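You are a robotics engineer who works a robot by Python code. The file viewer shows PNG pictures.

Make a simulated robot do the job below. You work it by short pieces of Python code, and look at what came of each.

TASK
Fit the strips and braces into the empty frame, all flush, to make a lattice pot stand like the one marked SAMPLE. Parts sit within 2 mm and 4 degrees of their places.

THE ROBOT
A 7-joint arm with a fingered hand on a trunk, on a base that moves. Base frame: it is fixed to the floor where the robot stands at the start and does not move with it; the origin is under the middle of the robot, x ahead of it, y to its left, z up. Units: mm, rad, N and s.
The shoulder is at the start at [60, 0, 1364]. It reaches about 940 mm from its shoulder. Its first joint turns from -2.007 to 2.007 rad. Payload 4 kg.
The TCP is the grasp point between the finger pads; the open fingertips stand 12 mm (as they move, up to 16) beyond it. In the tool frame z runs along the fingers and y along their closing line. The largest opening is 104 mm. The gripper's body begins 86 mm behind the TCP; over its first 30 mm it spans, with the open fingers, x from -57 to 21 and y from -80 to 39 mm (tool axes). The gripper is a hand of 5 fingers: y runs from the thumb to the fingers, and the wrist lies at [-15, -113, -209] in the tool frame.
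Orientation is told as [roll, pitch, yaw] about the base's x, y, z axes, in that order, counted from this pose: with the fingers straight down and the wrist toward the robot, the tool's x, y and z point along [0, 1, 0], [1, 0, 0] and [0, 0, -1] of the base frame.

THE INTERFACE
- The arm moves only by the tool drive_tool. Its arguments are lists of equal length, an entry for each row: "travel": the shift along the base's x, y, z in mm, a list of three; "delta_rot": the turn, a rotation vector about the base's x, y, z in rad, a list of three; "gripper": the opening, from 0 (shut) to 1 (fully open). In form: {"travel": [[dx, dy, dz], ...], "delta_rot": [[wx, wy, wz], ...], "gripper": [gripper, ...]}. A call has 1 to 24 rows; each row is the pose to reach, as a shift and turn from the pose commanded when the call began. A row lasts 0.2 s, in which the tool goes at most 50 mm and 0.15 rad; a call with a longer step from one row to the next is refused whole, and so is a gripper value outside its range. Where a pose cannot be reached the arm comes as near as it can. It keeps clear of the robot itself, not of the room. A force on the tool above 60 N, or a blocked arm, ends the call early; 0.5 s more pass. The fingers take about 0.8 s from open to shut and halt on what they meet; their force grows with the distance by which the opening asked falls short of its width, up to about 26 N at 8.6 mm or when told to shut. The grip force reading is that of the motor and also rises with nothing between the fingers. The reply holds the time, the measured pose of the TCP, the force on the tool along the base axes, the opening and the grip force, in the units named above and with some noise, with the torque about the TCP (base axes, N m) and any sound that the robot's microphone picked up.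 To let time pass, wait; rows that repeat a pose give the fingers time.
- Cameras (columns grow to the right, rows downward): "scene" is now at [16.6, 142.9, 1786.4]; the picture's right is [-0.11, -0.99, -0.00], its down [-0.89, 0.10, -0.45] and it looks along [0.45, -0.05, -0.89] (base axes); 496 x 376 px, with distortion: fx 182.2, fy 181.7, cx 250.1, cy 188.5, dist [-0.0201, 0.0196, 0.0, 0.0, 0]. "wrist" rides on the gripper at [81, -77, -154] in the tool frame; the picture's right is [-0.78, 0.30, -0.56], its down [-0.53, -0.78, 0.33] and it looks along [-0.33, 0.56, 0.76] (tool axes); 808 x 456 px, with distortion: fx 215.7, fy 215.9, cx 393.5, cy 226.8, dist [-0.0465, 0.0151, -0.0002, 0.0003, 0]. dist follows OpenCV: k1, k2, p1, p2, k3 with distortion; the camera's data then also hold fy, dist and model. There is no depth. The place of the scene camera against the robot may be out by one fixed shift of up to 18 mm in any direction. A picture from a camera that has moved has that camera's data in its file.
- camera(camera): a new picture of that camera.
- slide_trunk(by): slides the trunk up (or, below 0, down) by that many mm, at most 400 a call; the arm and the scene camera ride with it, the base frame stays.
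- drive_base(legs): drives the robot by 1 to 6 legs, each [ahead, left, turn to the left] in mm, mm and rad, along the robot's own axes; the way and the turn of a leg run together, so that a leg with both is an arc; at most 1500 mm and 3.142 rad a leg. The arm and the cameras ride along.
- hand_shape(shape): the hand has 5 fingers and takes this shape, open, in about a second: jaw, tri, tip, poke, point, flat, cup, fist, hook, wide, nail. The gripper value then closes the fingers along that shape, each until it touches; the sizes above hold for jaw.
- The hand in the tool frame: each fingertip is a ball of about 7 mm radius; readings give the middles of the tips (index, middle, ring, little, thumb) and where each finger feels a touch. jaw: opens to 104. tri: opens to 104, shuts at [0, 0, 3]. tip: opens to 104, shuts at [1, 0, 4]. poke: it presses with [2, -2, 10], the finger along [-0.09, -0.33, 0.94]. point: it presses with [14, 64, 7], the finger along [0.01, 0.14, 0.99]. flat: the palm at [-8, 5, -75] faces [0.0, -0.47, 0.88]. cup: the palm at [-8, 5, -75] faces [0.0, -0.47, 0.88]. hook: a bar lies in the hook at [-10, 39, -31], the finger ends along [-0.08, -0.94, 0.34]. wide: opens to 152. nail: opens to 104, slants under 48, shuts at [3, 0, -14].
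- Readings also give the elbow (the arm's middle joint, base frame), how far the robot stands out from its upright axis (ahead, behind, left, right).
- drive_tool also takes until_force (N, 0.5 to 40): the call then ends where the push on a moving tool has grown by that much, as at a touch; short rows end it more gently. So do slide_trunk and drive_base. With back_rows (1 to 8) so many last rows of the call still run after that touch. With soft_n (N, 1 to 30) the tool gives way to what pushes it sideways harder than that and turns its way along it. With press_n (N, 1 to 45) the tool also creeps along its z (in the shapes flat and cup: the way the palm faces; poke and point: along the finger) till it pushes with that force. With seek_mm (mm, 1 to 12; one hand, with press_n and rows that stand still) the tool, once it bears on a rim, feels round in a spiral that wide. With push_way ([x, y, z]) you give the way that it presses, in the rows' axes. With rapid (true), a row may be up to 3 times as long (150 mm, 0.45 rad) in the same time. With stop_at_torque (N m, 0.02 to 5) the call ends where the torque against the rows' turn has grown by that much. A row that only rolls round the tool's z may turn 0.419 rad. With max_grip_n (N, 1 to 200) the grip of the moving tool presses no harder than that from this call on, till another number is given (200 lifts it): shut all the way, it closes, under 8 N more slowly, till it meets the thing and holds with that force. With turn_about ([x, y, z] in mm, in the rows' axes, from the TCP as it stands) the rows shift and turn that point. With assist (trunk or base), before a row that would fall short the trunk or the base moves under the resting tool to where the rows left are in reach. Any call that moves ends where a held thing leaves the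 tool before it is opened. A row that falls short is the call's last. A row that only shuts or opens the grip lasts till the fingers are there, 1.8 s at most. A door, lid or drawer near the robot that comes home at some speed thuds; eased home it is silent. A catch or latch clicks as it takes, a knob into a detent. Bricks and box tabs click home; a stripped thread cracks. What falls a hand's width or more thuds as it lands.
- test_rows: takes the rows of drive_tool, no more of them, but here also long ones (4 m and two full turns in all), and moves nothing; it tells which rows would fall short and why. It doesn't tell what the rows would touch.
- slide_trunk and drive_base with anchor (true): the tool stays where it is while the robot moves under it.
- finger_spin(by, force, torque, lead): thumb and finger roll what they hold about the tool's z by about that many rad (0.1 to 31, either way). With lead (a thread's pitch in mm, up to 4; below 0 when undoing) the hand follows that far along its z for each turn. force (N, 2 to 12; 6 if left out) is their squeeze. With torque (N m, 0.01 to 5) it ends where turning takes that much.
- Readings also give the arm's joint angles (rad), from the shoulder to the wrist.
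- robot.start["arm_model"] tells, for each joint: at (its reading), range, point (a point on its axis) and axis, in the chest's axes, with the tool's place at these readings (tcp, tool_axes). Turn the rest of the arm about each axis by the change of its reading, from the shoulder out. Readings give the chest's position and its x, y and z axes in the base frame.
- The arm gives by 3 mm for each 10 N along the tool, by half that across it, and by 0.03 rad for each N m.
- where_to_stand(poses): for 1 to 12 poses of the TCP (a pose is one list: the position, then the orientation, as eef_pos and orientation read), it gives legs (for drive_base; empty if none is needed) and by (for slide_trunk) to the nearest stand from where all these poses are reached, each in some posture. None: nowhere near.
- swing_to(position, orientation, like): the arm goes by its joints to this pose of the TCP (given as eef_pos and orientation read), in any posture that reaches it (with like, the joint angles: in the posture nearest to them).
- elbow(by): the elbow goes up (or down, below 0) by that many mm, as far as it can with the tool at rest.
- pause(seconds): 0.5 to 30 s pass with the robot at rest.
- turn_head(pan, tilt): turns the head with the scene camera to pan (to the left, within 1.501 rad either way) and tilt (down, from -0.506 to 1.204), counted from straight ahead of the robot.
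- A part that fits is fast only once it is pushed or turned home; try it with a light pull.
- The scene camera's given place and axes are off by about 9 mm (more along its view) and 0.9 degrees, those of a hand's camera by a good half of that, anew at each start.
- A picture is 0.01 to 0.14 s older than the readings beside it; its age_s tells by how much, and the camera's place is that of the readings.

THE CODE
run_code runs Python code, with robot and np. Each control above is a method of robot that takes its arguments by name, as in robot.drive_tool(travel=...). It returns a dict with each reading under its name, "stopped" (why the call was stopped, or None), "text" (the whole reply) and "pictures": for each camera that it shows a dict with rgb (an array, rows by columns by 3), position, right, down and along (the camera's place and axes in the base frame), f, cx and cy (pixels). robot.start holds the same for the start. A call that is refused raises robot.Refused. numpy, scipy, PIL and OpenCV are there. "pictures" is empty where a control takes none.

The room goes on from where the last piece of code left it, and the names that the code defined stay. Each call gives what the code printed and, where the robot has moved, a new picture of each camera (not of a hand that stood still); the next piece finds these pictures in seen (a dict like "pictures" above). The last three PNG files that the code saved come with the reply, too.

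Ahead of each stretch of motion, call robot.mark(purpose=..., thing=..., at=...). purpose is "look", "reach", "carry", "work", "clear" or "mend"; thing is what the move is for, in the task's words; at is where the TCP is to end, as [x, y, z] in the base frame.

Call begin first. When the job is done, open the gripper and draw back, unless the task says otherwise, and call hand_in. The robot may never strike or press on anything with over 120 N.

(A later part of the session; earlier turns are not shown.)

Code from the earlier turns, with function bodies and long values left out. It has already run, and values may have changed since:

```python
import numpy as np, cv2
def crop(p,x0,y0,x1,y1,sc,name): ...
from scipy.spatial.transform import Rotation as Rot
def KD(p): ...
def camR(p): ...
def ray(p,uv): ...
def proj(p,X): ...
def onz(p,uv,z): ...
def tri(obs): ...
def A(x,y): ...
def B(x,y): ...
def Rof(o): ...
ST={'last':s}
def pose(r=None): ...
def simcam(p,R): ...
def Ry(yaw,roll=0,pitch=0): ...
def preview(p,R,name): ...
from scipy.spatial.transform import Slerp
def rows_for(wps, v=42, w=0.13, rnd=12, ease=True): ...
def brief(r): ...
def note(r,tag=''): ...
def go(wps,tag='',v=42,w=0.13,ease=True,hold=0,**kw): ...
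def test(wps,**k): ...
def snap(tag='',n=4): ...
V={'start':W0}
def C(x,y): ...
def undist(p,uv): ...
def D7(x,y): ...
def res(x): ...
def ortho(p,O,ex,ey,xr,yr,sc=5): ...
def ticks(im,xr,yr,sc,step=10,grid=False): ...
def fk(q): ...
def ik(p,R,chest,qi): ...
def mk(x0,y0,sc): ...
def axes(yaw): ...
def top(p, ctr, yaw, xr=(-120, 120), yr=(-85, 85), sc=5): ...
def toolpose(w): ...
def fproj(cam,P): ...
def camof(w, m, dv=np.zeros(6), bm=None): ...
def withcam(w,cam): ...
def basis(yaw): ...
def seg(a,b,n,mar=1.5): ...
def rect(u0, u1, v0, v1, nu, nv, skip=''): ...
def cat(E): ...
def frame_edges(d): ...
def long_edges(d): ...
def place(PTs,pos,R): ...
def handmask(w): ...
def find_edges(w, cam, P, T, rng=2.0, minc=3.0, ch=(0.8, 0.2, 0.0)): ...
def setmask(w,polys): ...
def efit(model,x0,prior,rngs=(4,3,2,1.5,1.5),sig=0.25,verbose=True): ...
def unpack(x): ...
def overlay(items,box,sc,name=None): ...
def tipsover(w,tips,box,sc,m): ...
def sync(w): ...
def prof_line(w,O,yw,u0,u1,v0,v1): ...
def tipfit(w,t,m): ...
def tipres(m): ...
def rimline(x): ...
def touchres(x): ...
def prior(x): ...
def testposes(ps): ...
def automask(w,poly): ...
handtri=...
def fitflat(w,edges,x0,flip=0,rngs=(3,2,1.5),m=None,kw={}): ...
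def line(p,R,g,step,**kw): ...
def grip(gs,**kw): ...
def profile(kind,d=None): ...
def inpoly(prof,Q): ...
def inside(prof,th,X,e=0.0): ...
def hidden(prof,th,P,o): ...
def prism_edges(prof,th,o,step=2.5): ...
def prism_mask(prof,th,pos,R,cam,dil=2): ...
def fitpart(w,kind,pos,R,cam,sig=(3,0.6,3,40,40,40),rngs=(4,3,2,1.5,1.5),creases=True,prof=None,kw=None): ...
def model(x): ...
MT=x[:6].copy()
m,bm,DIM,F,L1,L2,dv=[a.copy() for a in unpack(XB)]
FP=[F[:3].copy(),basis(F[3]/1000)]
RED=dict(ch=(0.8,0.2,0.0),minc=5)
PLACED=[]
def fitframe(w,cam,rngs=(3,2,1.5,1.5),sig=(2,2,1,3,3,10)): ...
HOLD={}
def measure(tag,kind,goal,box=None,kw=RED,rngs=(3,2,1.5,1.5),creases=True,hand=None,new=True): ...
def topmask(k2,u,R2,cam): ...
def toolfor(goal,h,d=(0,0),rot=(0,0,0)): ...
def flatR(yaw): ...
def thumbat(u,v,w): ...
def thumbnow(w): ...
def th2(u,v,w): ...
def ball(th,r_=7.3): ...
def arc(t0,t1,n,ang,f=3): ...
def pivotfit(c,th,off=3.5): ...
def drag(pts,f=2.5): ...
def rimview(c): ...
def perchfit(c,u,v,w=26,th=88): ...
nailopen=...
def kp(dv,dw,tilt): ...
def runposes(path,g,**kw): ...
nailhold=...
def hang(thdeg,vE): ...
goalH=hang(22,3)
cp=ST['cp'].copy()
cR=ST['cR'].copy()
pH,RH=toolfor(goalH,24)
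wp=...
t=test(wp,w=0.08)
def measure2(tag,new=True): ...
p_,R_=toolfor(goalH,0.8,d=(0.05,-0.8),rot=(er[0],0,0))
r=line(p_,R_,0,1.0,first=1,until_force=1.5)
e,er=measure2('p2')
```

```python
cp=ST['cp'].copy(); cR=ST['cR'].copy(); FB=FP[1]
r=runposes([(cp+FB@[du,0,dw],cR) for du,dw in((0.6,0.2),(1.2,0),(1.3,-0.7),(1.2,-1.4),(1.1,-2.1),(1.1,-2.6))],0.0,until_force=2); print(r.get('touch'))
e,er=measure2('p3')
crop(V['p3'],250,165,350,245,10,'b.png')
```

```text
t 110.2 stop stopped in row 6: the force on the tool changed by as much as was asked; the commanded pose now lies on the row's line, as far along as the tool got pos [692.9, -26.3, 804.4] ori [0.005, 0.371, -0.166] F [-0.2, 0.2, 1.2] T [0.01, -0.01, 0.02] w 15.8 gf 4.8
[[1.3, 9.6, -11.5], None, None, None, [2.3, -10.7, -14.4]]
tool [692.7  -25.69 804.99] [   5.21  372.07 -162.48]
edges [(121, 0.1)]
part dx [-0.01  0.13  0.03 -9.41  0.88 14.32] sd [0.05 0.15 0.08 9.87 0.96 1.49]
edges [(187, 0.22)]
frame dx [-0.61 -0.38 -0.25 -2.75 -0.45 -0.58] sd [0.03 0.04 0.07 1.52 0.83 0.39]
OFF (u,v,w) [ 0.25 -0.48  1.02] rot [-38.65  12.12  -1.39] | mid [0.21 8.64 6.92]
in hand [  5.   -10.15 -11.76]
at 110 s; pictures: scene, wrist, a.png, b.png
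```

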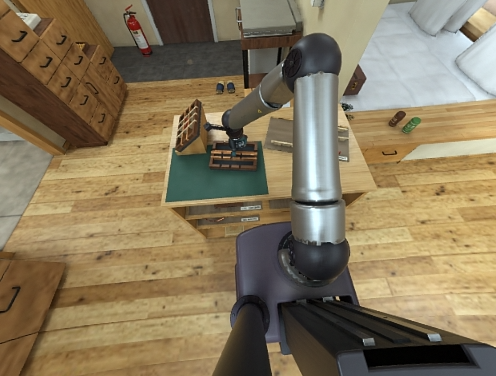

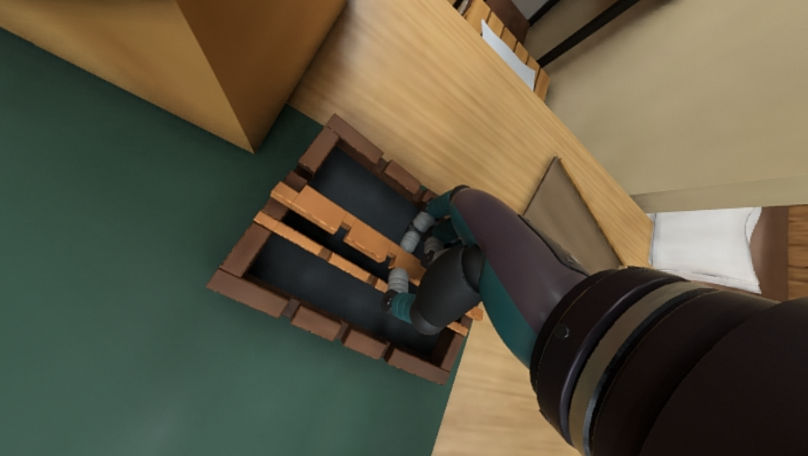

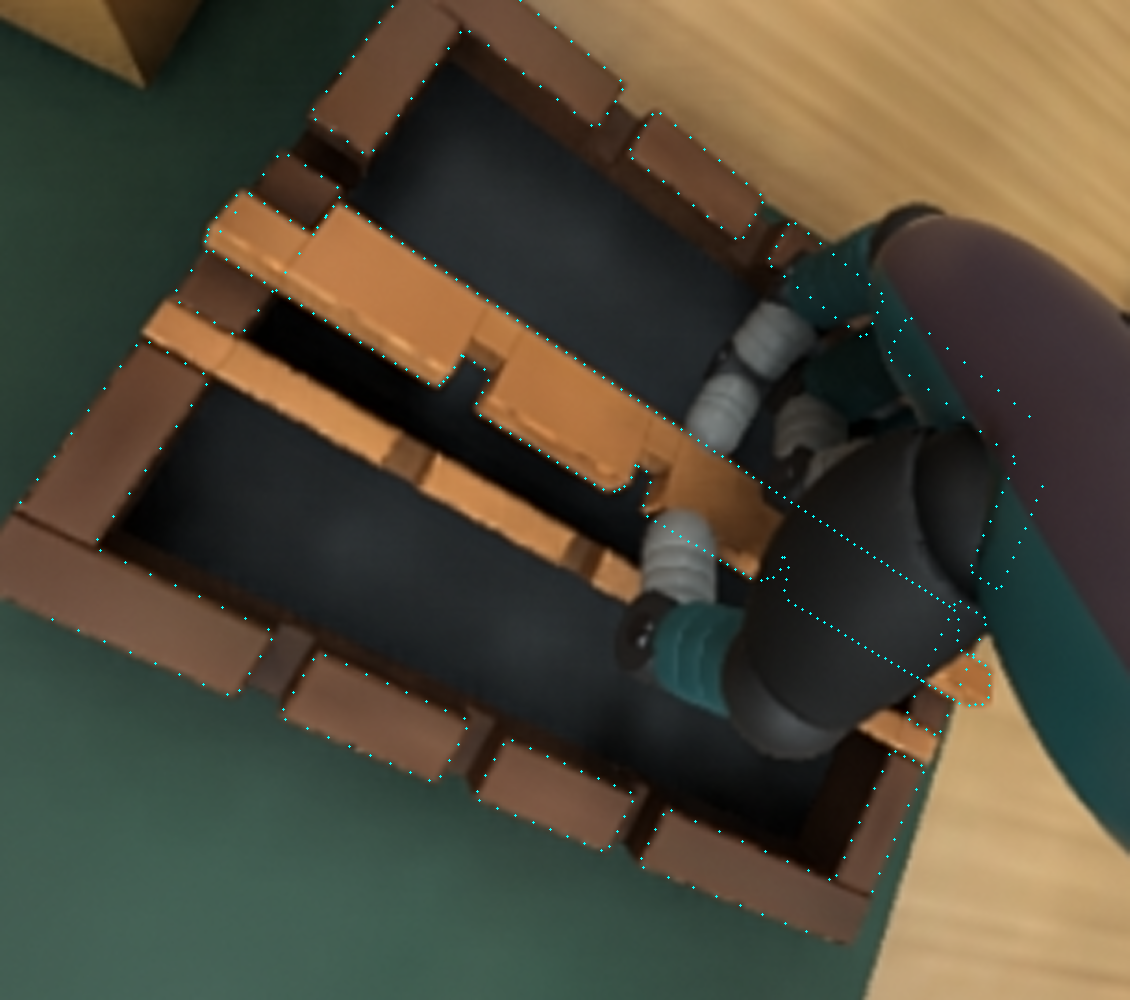

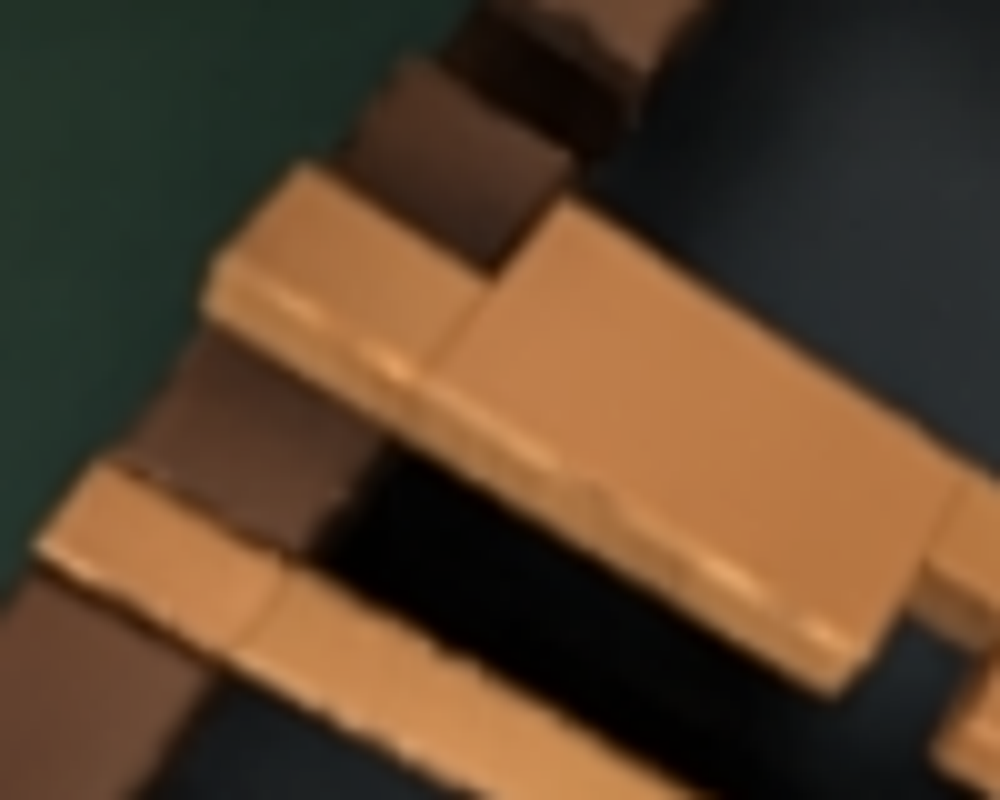

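```python
robot.mark(purpose="mend",thing="far long strip (let it swing upright on its tenons)",at=ST['cp'].tolist())
r=grip([0.17,0.23,0.3]); print(r.get('touch'),r['fingertips'][0],r['fingertips'][4])
c=snap('p4'); sync(c)
crop(c,215,130,520,400,4,'a.png')
```

```text
t 111.8 stop None pos [692.8, -26.4, 804.4] ori [0.005, 0.371, -0.166] F [-0.8, 0.4, -0.4] T [-0.02, 0.01, -0.02] w 31.2 gf 0.1
None [1.9, 23.5, -13.9] [2.5, -24.1, -14.5]
tool [692.58 -25.79 805.  ] [   5.18  372.16 -162.51]
at 112 s; pictures: scene, wrist, a.png
```

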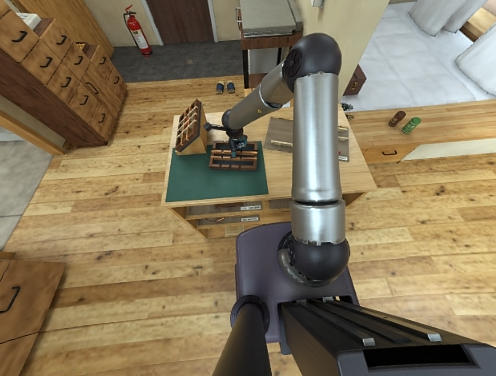

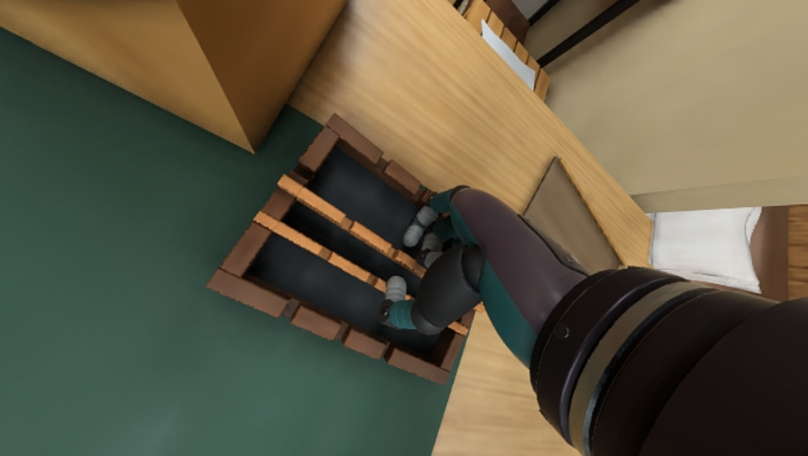

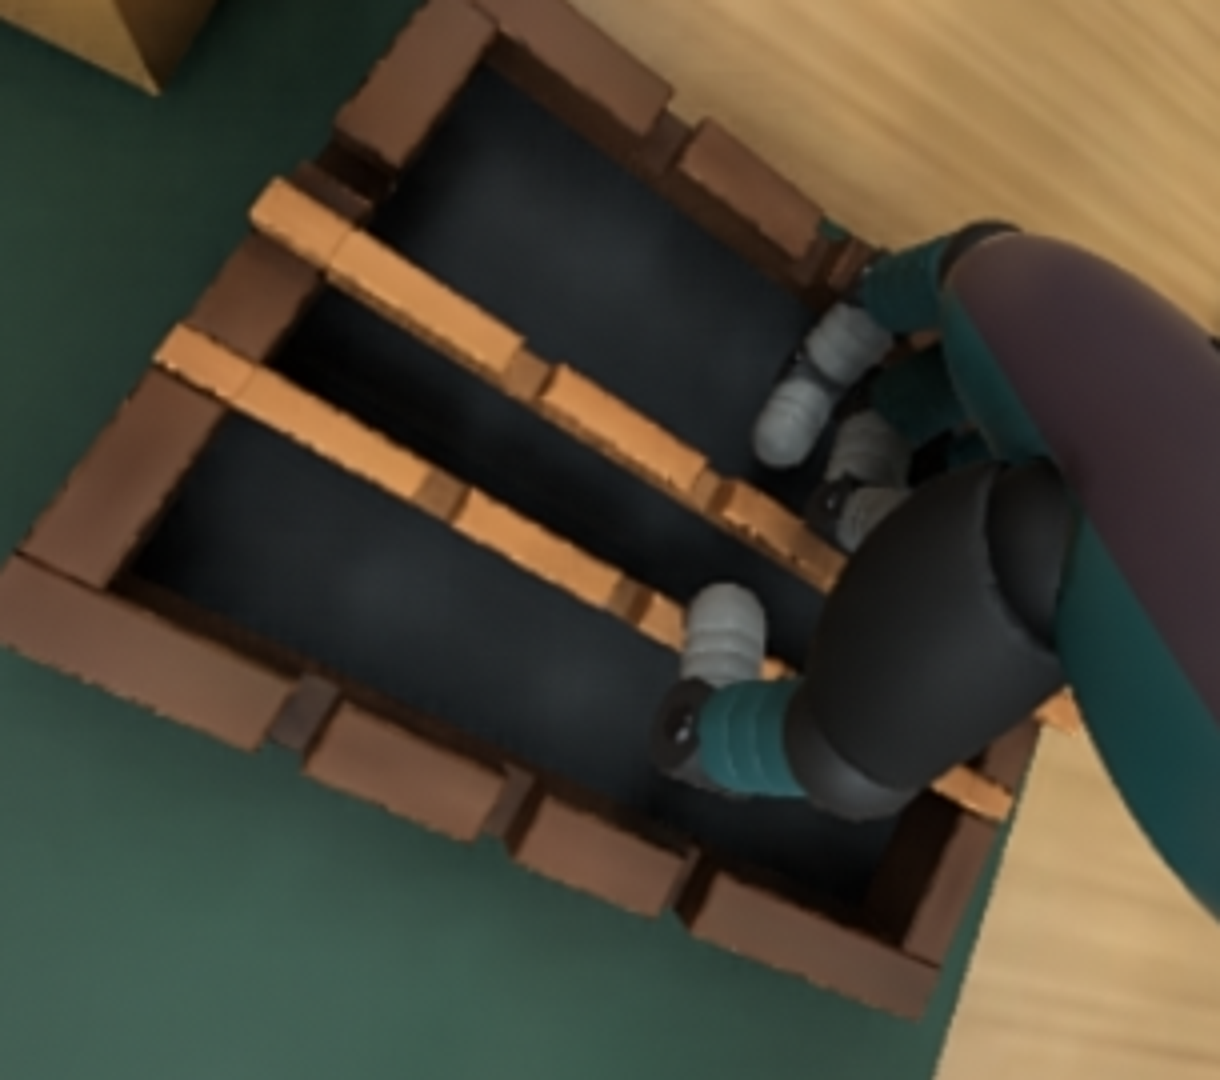

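```python
def Rgrip(yaw,tilt=0.075):   # finger side a little raised, so that a pinched strip stays upright
    return Rot.from_rotvec(basis(yaw)[:,0]*tilt).as_matrix()@Ry(yaw)
def partinframe(w,kind,guess,hand,sig=(1,4,.3,10,3,30),kw=RED,box=None,creases=True,rngs=(4,3,2,1.5)):
    cam=camof(w,MT); setmask(w,hand); m0=w['mask'].copy()
    w['mask']=m0|prism_mask(*profile(kind),FP[0]+FP[1]@guess[0],FP[1]@guess[1],cam,4)
    for k2,u,R2 in PLACED: w['mask']|=topmask(k2,u,R2,cam)
    fp,fR,it2=fitframe(w,cam); w['mask']=m0
    pos,R,it1=fitpart(w,kind,fp+fR@guess[0],fR@guess[1],cam,sig=sig,kw=kw,creases=creases,rngs=rngs)
    if box: overlay(it1+it2,box,min(1300/(box[2]-box[0]),1000/(box[3]-box[1])),'a.png')
    print('in frame',fR.T@(pos-fp),1000*Rot.from_matrix(fR.T@R@guess[1].T).as_rotvec()); HOLD['f']=(fp,fR)
    return pos,R
pos,R=partinframe(c,'long',(np.array([0,7,10.]),np.eye(3)),nailopen)
y2=np.arctan2(R[0,0],-R[1,0]); g2=pos+R@[10,0.5,-3.3]
robot.mark(purpose="reach",thing="far long strip",at=g2.tolist())
cp=ST['cp'].copy(); cR=ST['cR'].copy()
r=go([(cp+[0,0,20],cR,0.3,7),(g2+[0,0,32],Rgrip(y2),0.3,12)],w=0.09)
r=note(robot.hand_shape(shape='tri')); ST['g']=1.0
r=go([(g2+[0,0,22],Rgrip(y2),0.22,4)]); print(r['fingertips'])
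c=snap('q0'); sync(c)
pos,R=partinframe(c,'long',(np.array([0,7,10.]),np.eye(3)),[handtri],box=(200,130,520,400))
```

```text
edges [(185, 0.29)]
frame dx [-0.6  -0.38 -0.23 -2.25 -1.02 -0.76] sd [0.03 0.04 0.07 1.62 0.88 0.41]
edges [(121, 0.1), (50, 0.22)]
part dx [-0.11 -0.53 -0.01 -4.69  1.57 -1.7 ] sd [0.06 0.04 0.2  2.16 2.56 0.54]
in frame [-0.11  6.47  9.99] [-4.69  1.57 -1.7 ]
t 114.4 stop None pos [698.9, -30.5, 850.1] ori [0.005, -0.071, -0.166] F [0.2, 0.0, -0.7] T [0.01, -0.03, -0.01] w 31.2 gf 0.1
t 115.3 stop None pos [698.7, -30.5, 849.8] ori [0.005, -0.069, -0.166] F [-0.3, -1.0, -0.3] T [-0.04, -0.01, 0.01] w 94.7 gf 0.1
t 117.0 stop None pos [700.0, -32.5, 840.5] ori [0.005, -0.069, -0.166] F [0.2, -0.1, -0.3] T [0.0, -0.03, -0.01] w 28.9 gf 4.6
[[8.6, 19.0, 4.3], [-9.3, 19.5, 2.6], [-25.0, -7.0, -56.4], [-36.9, -8.1, -61.6], [-0.5, -23.2, 3.2]]
tool [699.82 -32.07 840.04] [   3.62  -70.04 -162.32]
edges [(173, 0.21)]
frame dx [-0.42  0.04 -0.63 -2.6   0.76 -0.51] sd [0.04 0.03 0.07 1.29 1.06 0.44]
edges [(119, 0.1), (47, 0.2)]
part dx [-0.29 -0.9   0.03 22.27  1.12 -2.29] sd [0.06 0.12 0.2  2.84 2.6  1.45]
in frame [-0.29  6.1  10.03] [22.27  1.12 -2.29]
at 117 s; pictures: scene, wrist, a.png
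```

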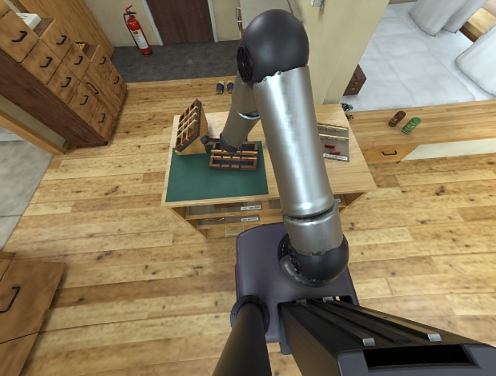

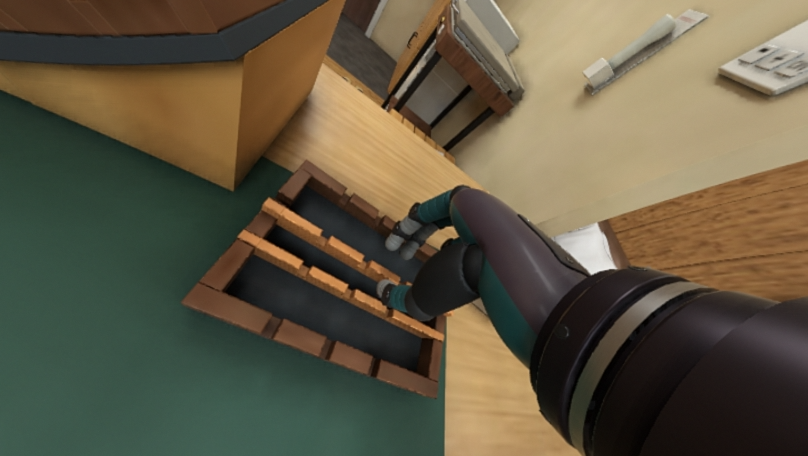

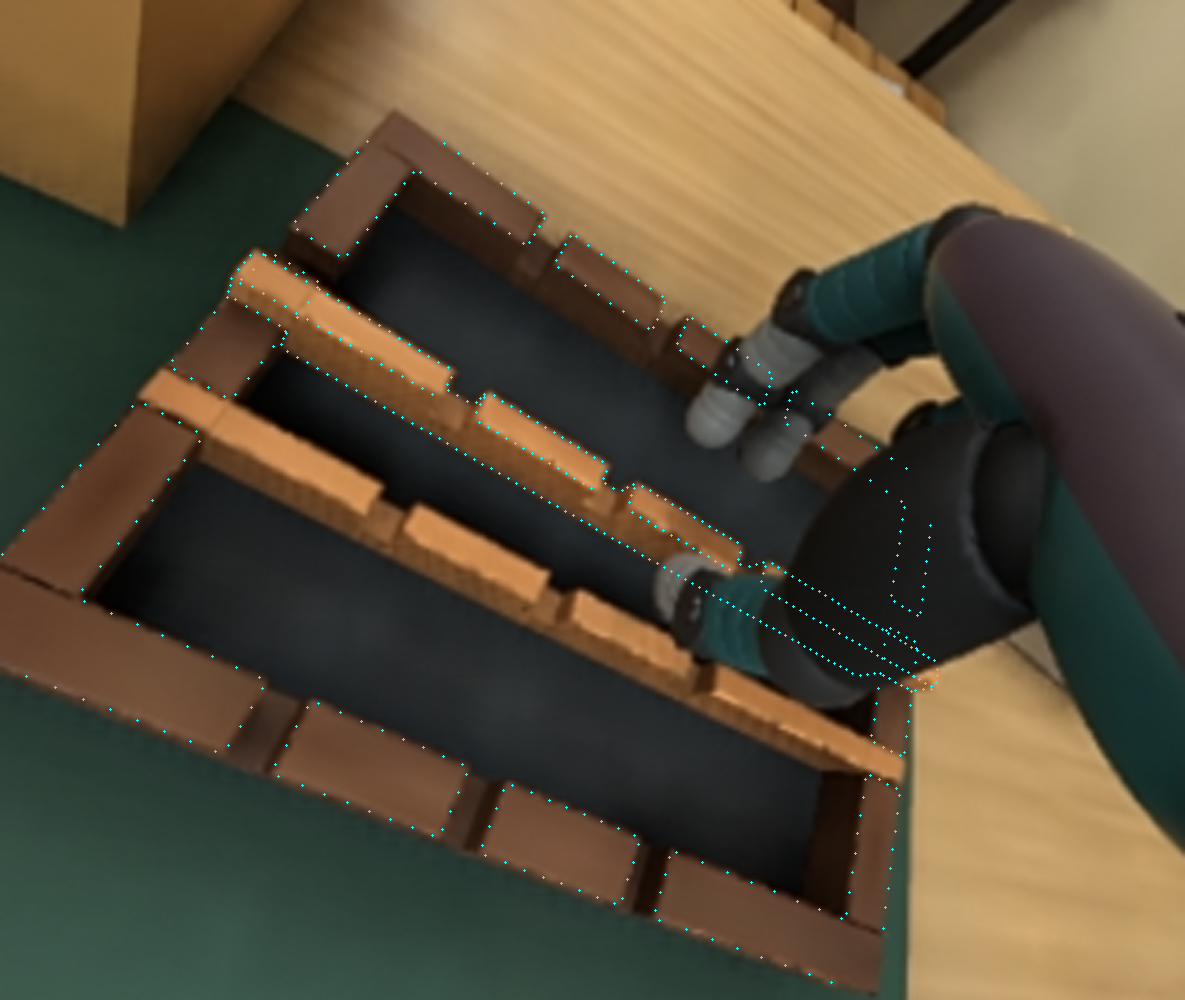

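```python
g2=pos+HOLD['f'][1]@[10,1.8,-3.3]
r=line(g2,Rgrip(y2),0.22,3,first=3,until_force=2.5,max_grip_n=16); print(r.get('touch'),r['fingertips'])
c=snap('q1'); sync(c); print(g2)
pos,R=partinframe(c,'long',(np.array([0,6.3,10.]),np.eye(3)),[handtri],box=(200,130,520,400))
a,b=toolpose(c); print('strip in tool',b.T@(pos-a))
```

```text
t 119.0 stop None pos [699.5, -32.6, 817.8] ori [0.004, -0.08, -0.164] F [0.9, -0.2, 0.2] T [0.0, -0.03, 0.03] w 23.7 gf 0.0
None [[8.8, 18.2, 3.9], [-9.8, 19.1, 3.6], [-25.0, -7.0, -56.4], [-36.9, -8.1, -61.6], [-0.5, -19.2, 2.6]]
tool [699.4  -31.58 817.28] [   3.93  -77.59 -164.81]
[700.24 -31.69 817.5 ]
edges [(171, 0.21)]
frame dx [-1.13 -0.69 -1.18 -2.99  1.19 -3.05] sd [0.03 0.03 0.06 1.14 0.91 0.38]
edges [(121, 0.1), (54, 0.2)]
part dx [-0.17 -0.01 -0.06 28.97  3.53 -0.4 ] sd [0.06 0.12 0.18 2.64 2.49 1.54]
in frame [-0.17  6.29  9.94] [28.97  3.53 -0.4 ]
strip in tool [10.61 -1.3  -2.95]
at 119 s; pictures: scene, wrist, a.png
```

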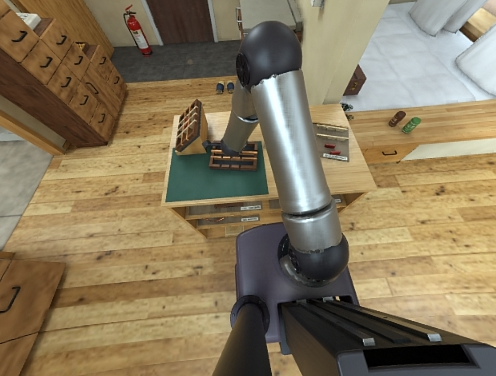

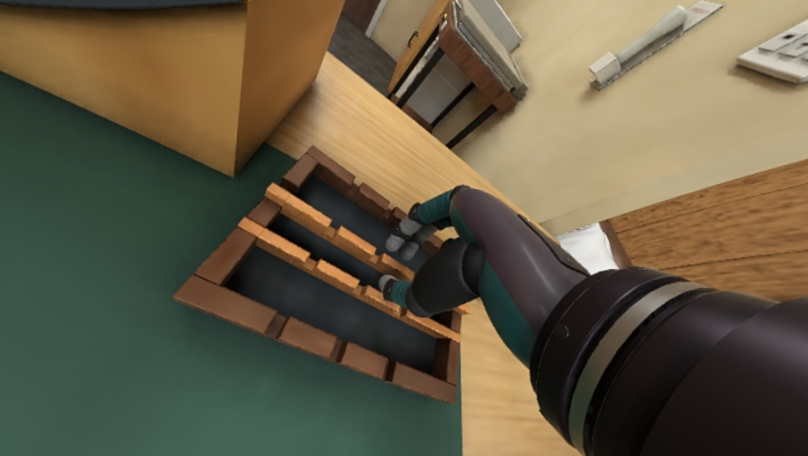

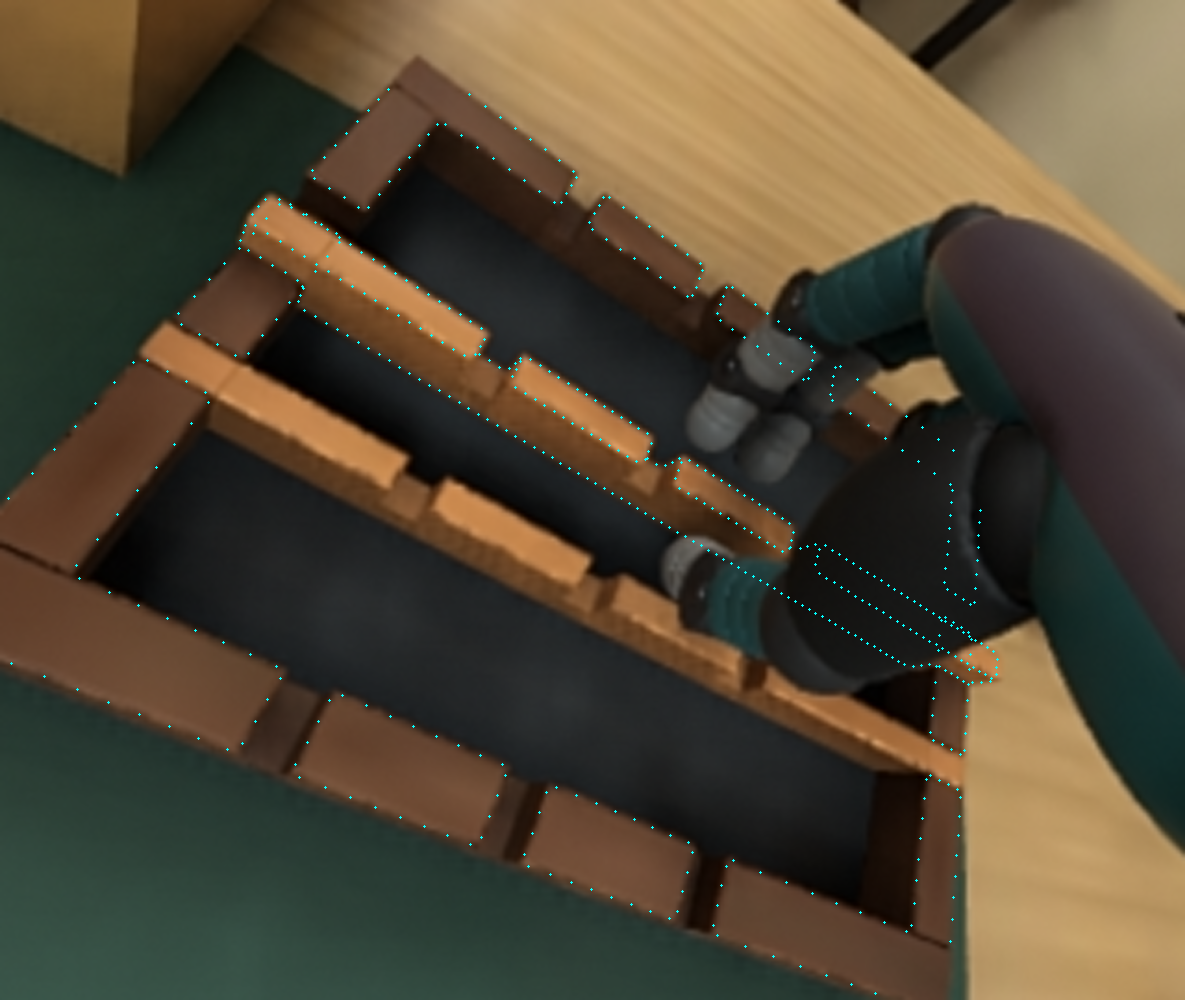

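```python
r=grip([0.14,0.08,0.0],max_grip_n=16); print(r.get('touch'),r['fingertips'])
HOLD.update(p=b.T@(pos-a)+[0,1.5,0],R=b.T@R)
goal=(np.array([0,DIM[3]/2,0]),np.eye(3))
e,er=measure('q2','long',goal,(200,130,520,400),rngs=(4,3,2,1.5))
robot.mark(purpose="carry",thing="far long strip",at=toolfor(goal,0)[0].tolist())
if r['gripper_width']>5 and r['gripper_width']<11:
    p_,R_=toolfor(goal,12.8,rot=(25,0,0)); cp=ST['cp'].copy()
    sl=Slerp([0,1],Rot.from_matrix([ST['cR'],R_]))
    r=runposes([(np.r_[cp[:2]+(p_[:2]-cp[:2])*f,cp[2]+(p_[2]-cp[2])*fz],sl(f).as_matrix()) for f,fz in((0,.7),(.15,1),(.35,1),(.55,1),(.75,1),(.9,1),(1,1))],0.0,until_force=4)
    e,er=measure('q3','long',goal,(200,130,520,420))
```

```text
t 120.8 stop None pos [699.5, -32.8, 818.1] ori [0.004, -0.08, -0.164] F [0.0, -1.1, 2.4] T [0.0, -0.01, -0.02] w 10.0 gf 16.4
[[8.8, 6.3, 3.2], [-8.7, 5.4, 2.0], None, None, [1.8, -2.6, 2.4]] [[9.4, 11.1, 3.7], [-8.6, 10.1, 2.9], [-25.3, -5.7, -65.3], [-36.8, -4.8, -69.5], [0.2, -7.0, 0.8]]
tool [699.43 -31.72 817.62] [   4.22  -78.3  -165.65]
edges [(124, 0.1), (52, 0.23)]
part dx [  0.01   3.8   -1.14 -26.31  11.75 -44.74] sd [0.07 0.12 0.19 3.07 2.66 1.62]
edges [(174, 0.2)]
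frame dx [-1.19 -0.7  -0.98 -2.84  1.28 -3.18] sd [0.03 0.03 0.06 1.09 0.91 0.38]
OFF (u,v,w) [  0.03 -10.25   9.18] rot [  3.15  16.15 -45.59] | mid [ -0.13 -10.21   9.18]
in hand [10.61  3.94 -1.62]
t 122.6 stop None pos [709.7, -33.1, 822.7] ori [-0.017, -0.1, -0.121] F [0.3, -0.9, 0.3] T [0.0, 0.01, 0.02] w 9.4 gf 15.6
tool [710.69 -33.17 821.76] [ -18.95 -100.75 -121.47]
edges [(130, 0.11), (48, 0.15)]
part dx [ -0.05  -1.9    1.05  25.18 -21.42  43.03] sd [0.05 0.09 0.13 2.84 1.55 0.98]
edges [(181, 0.21)]
frame dx [-0.8   0.53  0.06 -0.19  1.   -1.96] sd [0.03 0.03 0.06 1.04 0.86 0.37]
OFF (u,v,w) [-0.99 -2.54 13.09] rot [ 48.52 -27.75  38.32] | mid [-0.72 -2.05 13.1 ]
in hand [10.73  2.12 -2.81]
at 123 s; pictures: scene, wrist, a.png
```

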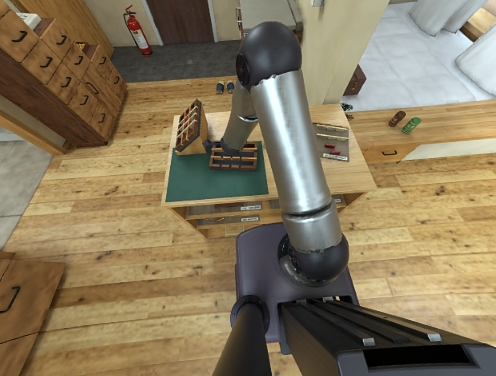

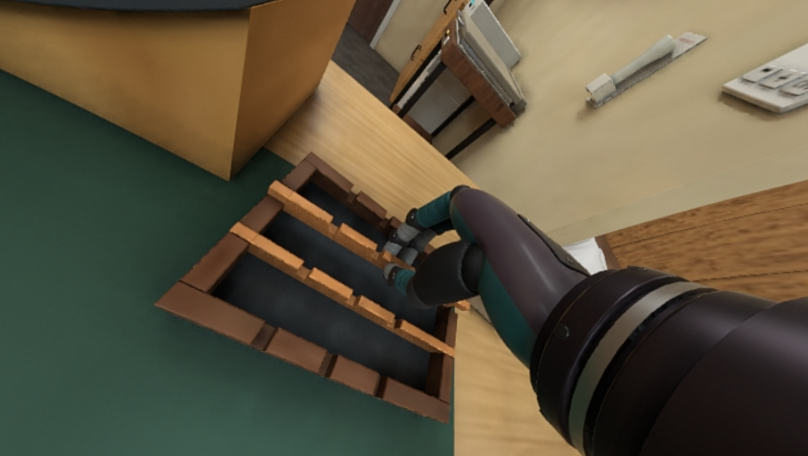

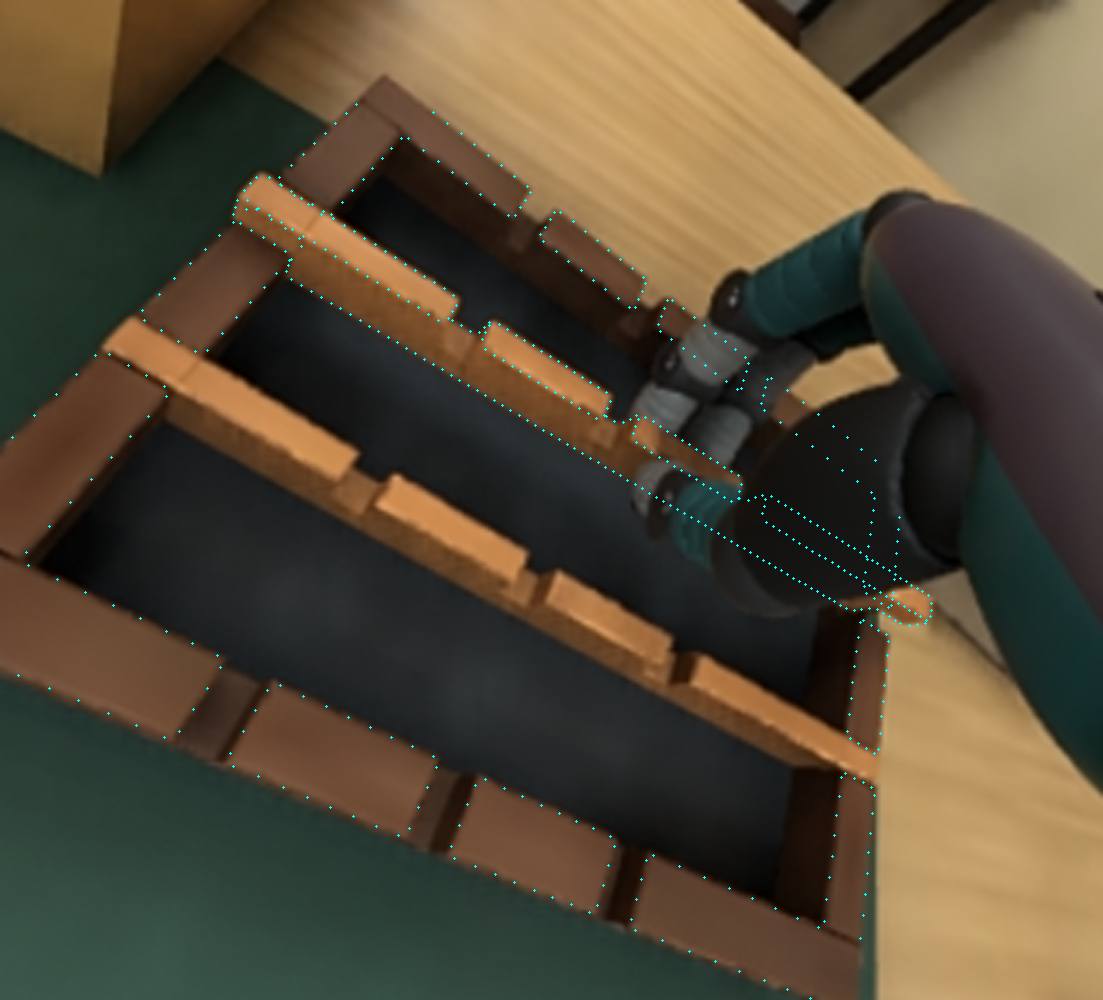

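```python
RG=dict(ch=(0.9,-0.7,-0.1),minc=3)
def both(tag,kind,goal,box,new=True,hand=None):
    keep=dict(HOLD)
    e1=measure(tag,kind,goal,None,kw=RG,new=new,hand=hand)
    e2=measure(tag,kind,goal,box,new=False,hand=hand)
    return e2
e,er=both('q3','long',goal,(430,285,490,335),new=False)
print(1000*Rot.from_matrix((Rgrip(0).T@basis(0)).T@HOLD['R']).as_rotvec())
```

```text
tool [710.69 -33.17 821.76] [ -18.95 -100.75 -121.47]
edges [(125, 0.1), (48, 0.2)]
part dx [ 0.07 -0.12  0.28 -5.21  2.92  1.81] sd [0.06 0.09 0.14 2.89 1.66 1.04]
edges [(181, 0.21)]
frame dx [-0.8   0.53  0.06 -0.19  1.   -1.96] sd [0.03 0.03 0.06 1.04 0.86 0.37]
OFF (u,v,w) [-0.92 -2.67 13.37] rot [ 43.23 -24.98  40.13] | mid [-0.68 -2.23 13.38]
in hand [10.66  2.02 -3.1 ]
tool [710.69 -33.17 821.76] [ -18.95 -100.75 -121.47]
edges [(121, 0.1), (48, 0.1)]
part dx [-0.04  0.15 -0.3   3.89 -2.65 -1.32] sd [0.05 0.09 0.14 2.89 1.56 0.98]
edges [(181, 0.21)]
frame dx [-0.8   0.53  0.06 -0.19  1.   -1.96] sd [0.03 0.03 0.06 1.04 0.86 0.37]
OFF (u,v,w) [-0.96 -2.5  13.07] rot [ 47.19 -27.52  38.8 ] | mid [-0.7  -2.03 13.09]
in hand [10.7   2.15 -2.79]
[20.72 -8.56 -0.08]
at 123 s; pictures: a.png
```

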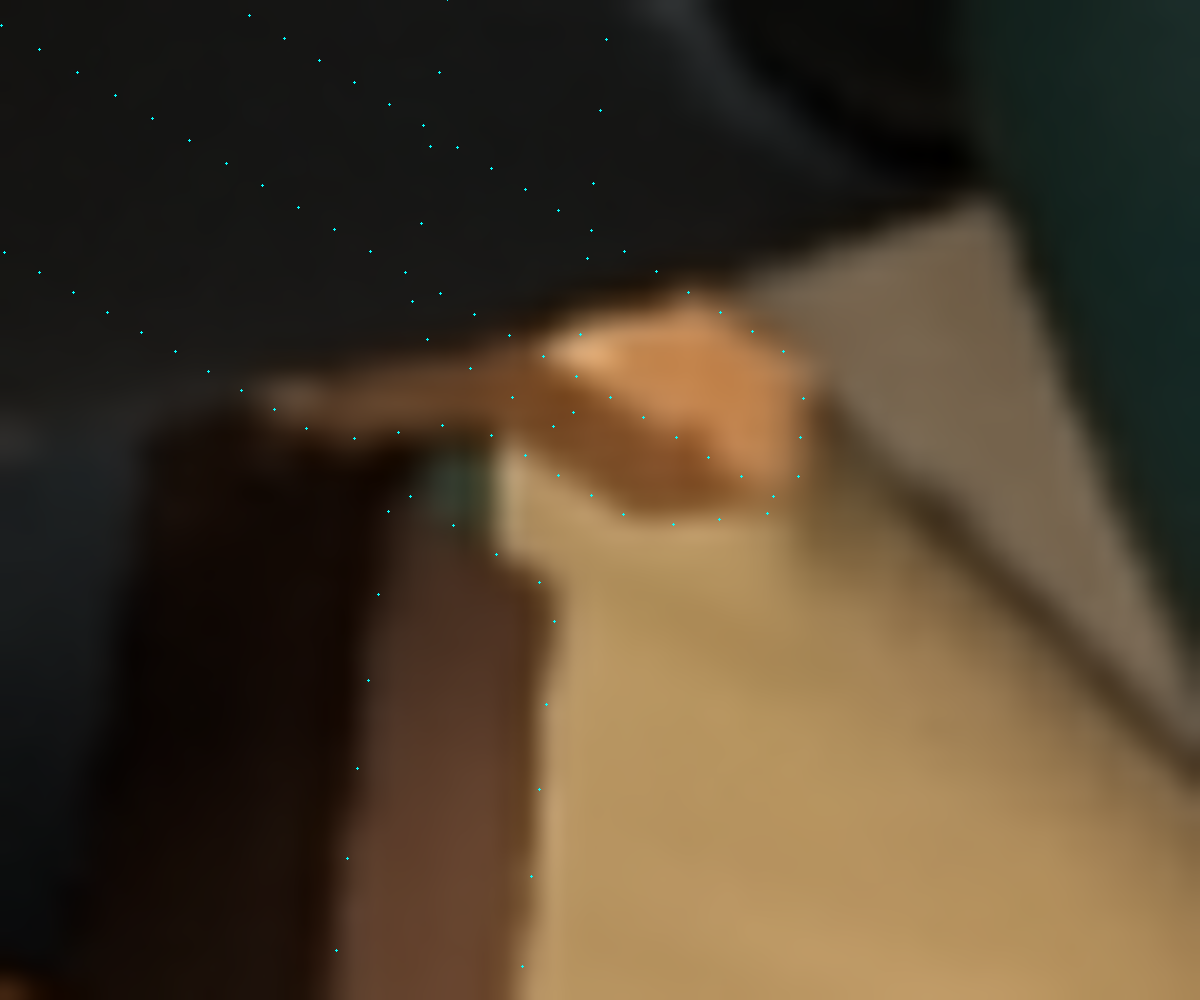

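```python
def toolmid(goal,h,d=(0,0),rot=(0,0,0)):
    # as toolfor, but the roll bias turns about the strip's mid height
    fp,fR=HOLD['f']; Rr=Rot.from_rotvec(np.array(rot)/1000).as_matrix(); sh=np.array([0,0,-10])-Rr@[0,0,-10]
    return toolfor(goal,h,(d[0]+sh[0],d[1]+sh[1]),rot)
p_,R_=toolmid(goal,12.5,rot=(28,0,0)); cp=ST['cp'].copy(); sl=Slerp([0,1],Rot.from_matrix([ST['cR'],R_]))
r=runposes([(cp+(p_-cp)*f,sl(f).as_matrix()) for f in(.25,.5,.75,1)],0.0)
e,er=both('q4','long',goal,(200,130,520,420))
```

```text
t 123.8 stop None pos [711.4, -34.0, 821.1] ori [0.012, -0.085, -0.162] F [-0.7, -1.4, -0.1] T [-0.05, 0.03, 0.02] w 8.6 gf 16.0
tool [711.88 -33.69 821.54] [  11.92  -84.36 -160.11]
edges [(122, 0.1), (49, 0.21)]
part dx [ -0.18  -0.3   -0.02 -14.54 -21.33  28.3 ] sd [0.06 0.09 0.14 2.93 1.74 1.13]
edges [(187, 0.3)]
frame dx [-0.61  0.07  0.66 -0.75  0.61 -2.39] sd [0.03 0.02 0.06 1.17 0.93 0.35]
OFF (u,v,w) [-0.87 -0.66 12.53] rot [ 16.35 -19.02  30.94] | mid [-0.69 -0.49 12.53]
in hand [10.88  1.85 -2.79]
tool [711.88 -33.69 821.54] [  11.92  -84.36 -160.11]
edges [(120, 0.1), (49, 0.2)]
part dx [-0.03  0.14 -0.28  3.86 -2.78 -1.06] sd [0.06 0.09 0.14 2.93 1.74 1.12]
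edges [(187, 0.3)]
frame dx [-0.61  0.07  0.66 -0.75  0.61 -2.39] sd [0.03 0.02 0.06 1.17 0.93 0.35]
OFF (u,v,w) [-0.91 -0.51 12.26] rot [ 20.27 -21.73  29.89] | mid [-0.69 -0.31 12.26]
in hand [10.91  1.97 -2.5 ]
at 124 s; pictures: scene, wrist, a.png
```

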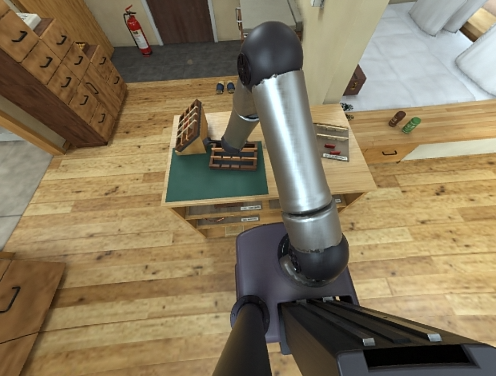

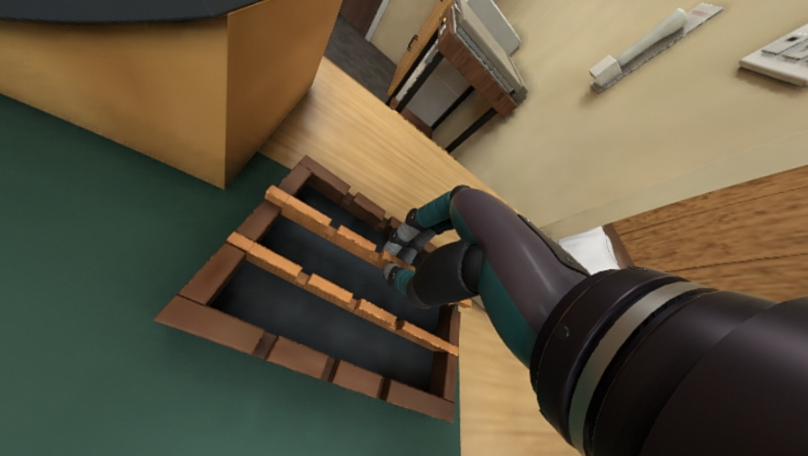

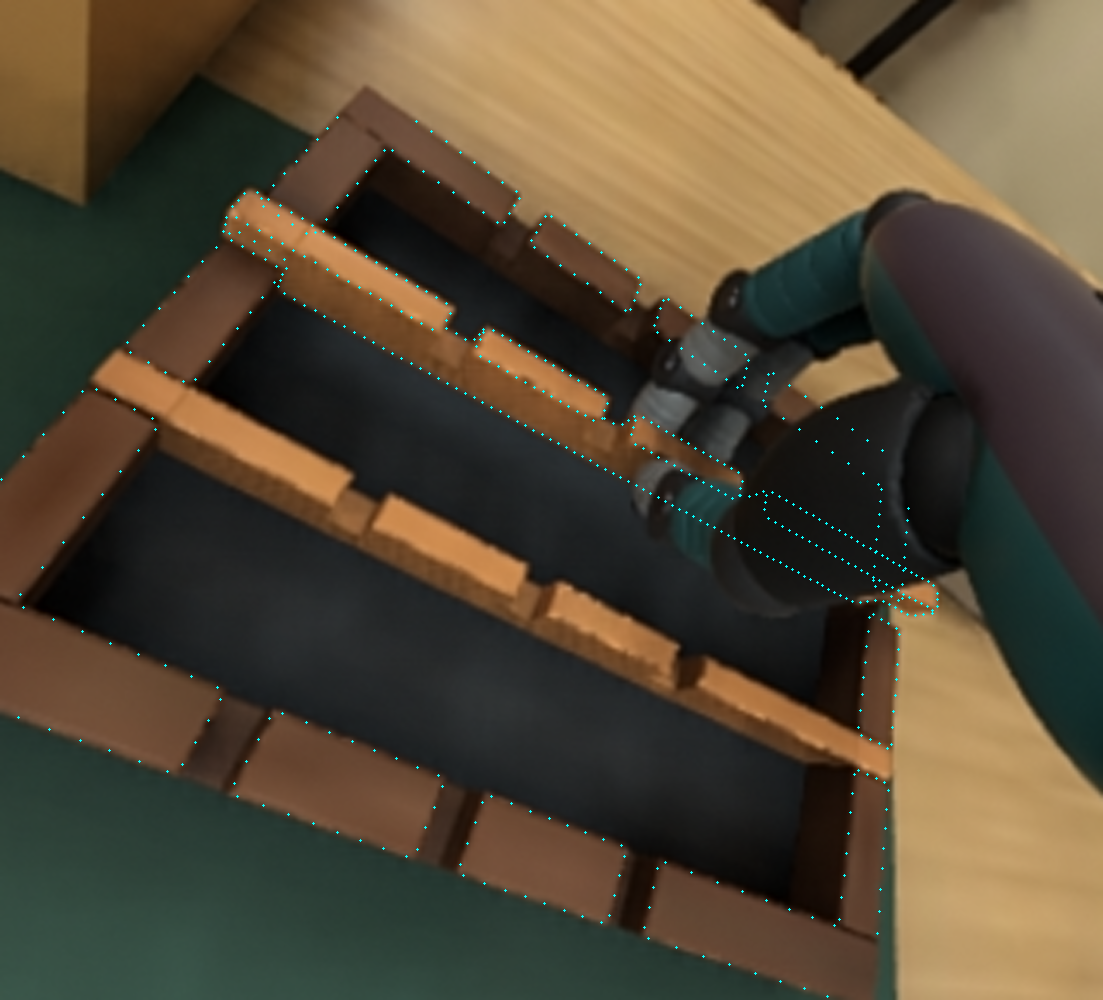

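```python
cp=ST['cp'].copy(); cR=ST['cR'].copy()
r=runposes([(cp+FB@[0.6,0,0.3],cR),(cp+FB@[1.2,0.1,0.6],cR)],0.0); print(r.get('touch'),r['fingertips'])
e,er=both('q5','long',goal,(200,130,520,420))
```

```text
t 124.6 stop None pos [712.0, -35.8, 820.2] ori [0.013, -0.084, -0.16] F [0.3, 0.5, 0.4] T [-0.03, 0.01, 0.01] w 8.6 gf 16.3
[[8.8, 6.1, 2.9], [-8.8, 6.5, 3.5], None, None, [1.0, -2.4, 2.0]] [[8.7, 9.7, 3.4], [-9.5, 11.0, 3.8], [-25.3, -3.8, -65.5], [-36.9, -6.4, -70.7], [0.2, -7.0, 0.8]]
tool [711.89 -35.74 820.75] [  12.92  -85.37 -158.63]
edges [(62, 0.41), (16, 0.19)]
part dx [  0.21   0.41  -1.46 101.23  17.22   0.41] sd [0.07 0.15 0.21 6.65 2.31 1.45]
edges [(181, 0.21)]
frame dx [-0.27 -0.27 -0.29 -0.68  0.91 -0.31] sd [0.03 0.02 0.06 1.1  0.87 0.35]
OFF (u,v,w) [ 1.04  0.6  10.99] rot [122.16  -2.33  31.  ] | mid [ 1.05  1.82 11.07]
in hand [10.67  2.29 -1.03]
tool [711.89 -35.74 820.75] [  12.92  -85.37 -158.63]
edges [(115, 0.1), (49, 0.1)]
part dx [ -0.23   0.67   0.36 -99.71  32.31 -26.33] sd [0.08 0.16 0.33 2.92 5.71 3.06]
edges [(183, 0.2)]
frame dx [-0.27 -0.27 -0.28 -0.74  0.9  -0.31] sd [0.03 0.02 0.05 1.1  0.82 0.35]
OFF (u,v,w) [ 0.8   1.22 11.42] rot [22.03 29.97  6.53] | mid [ 0.5   1.44 11.43]
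in hand [10.92  2.95 -1.41]
at 125 s; pictures: scene, wrist, a.png
```

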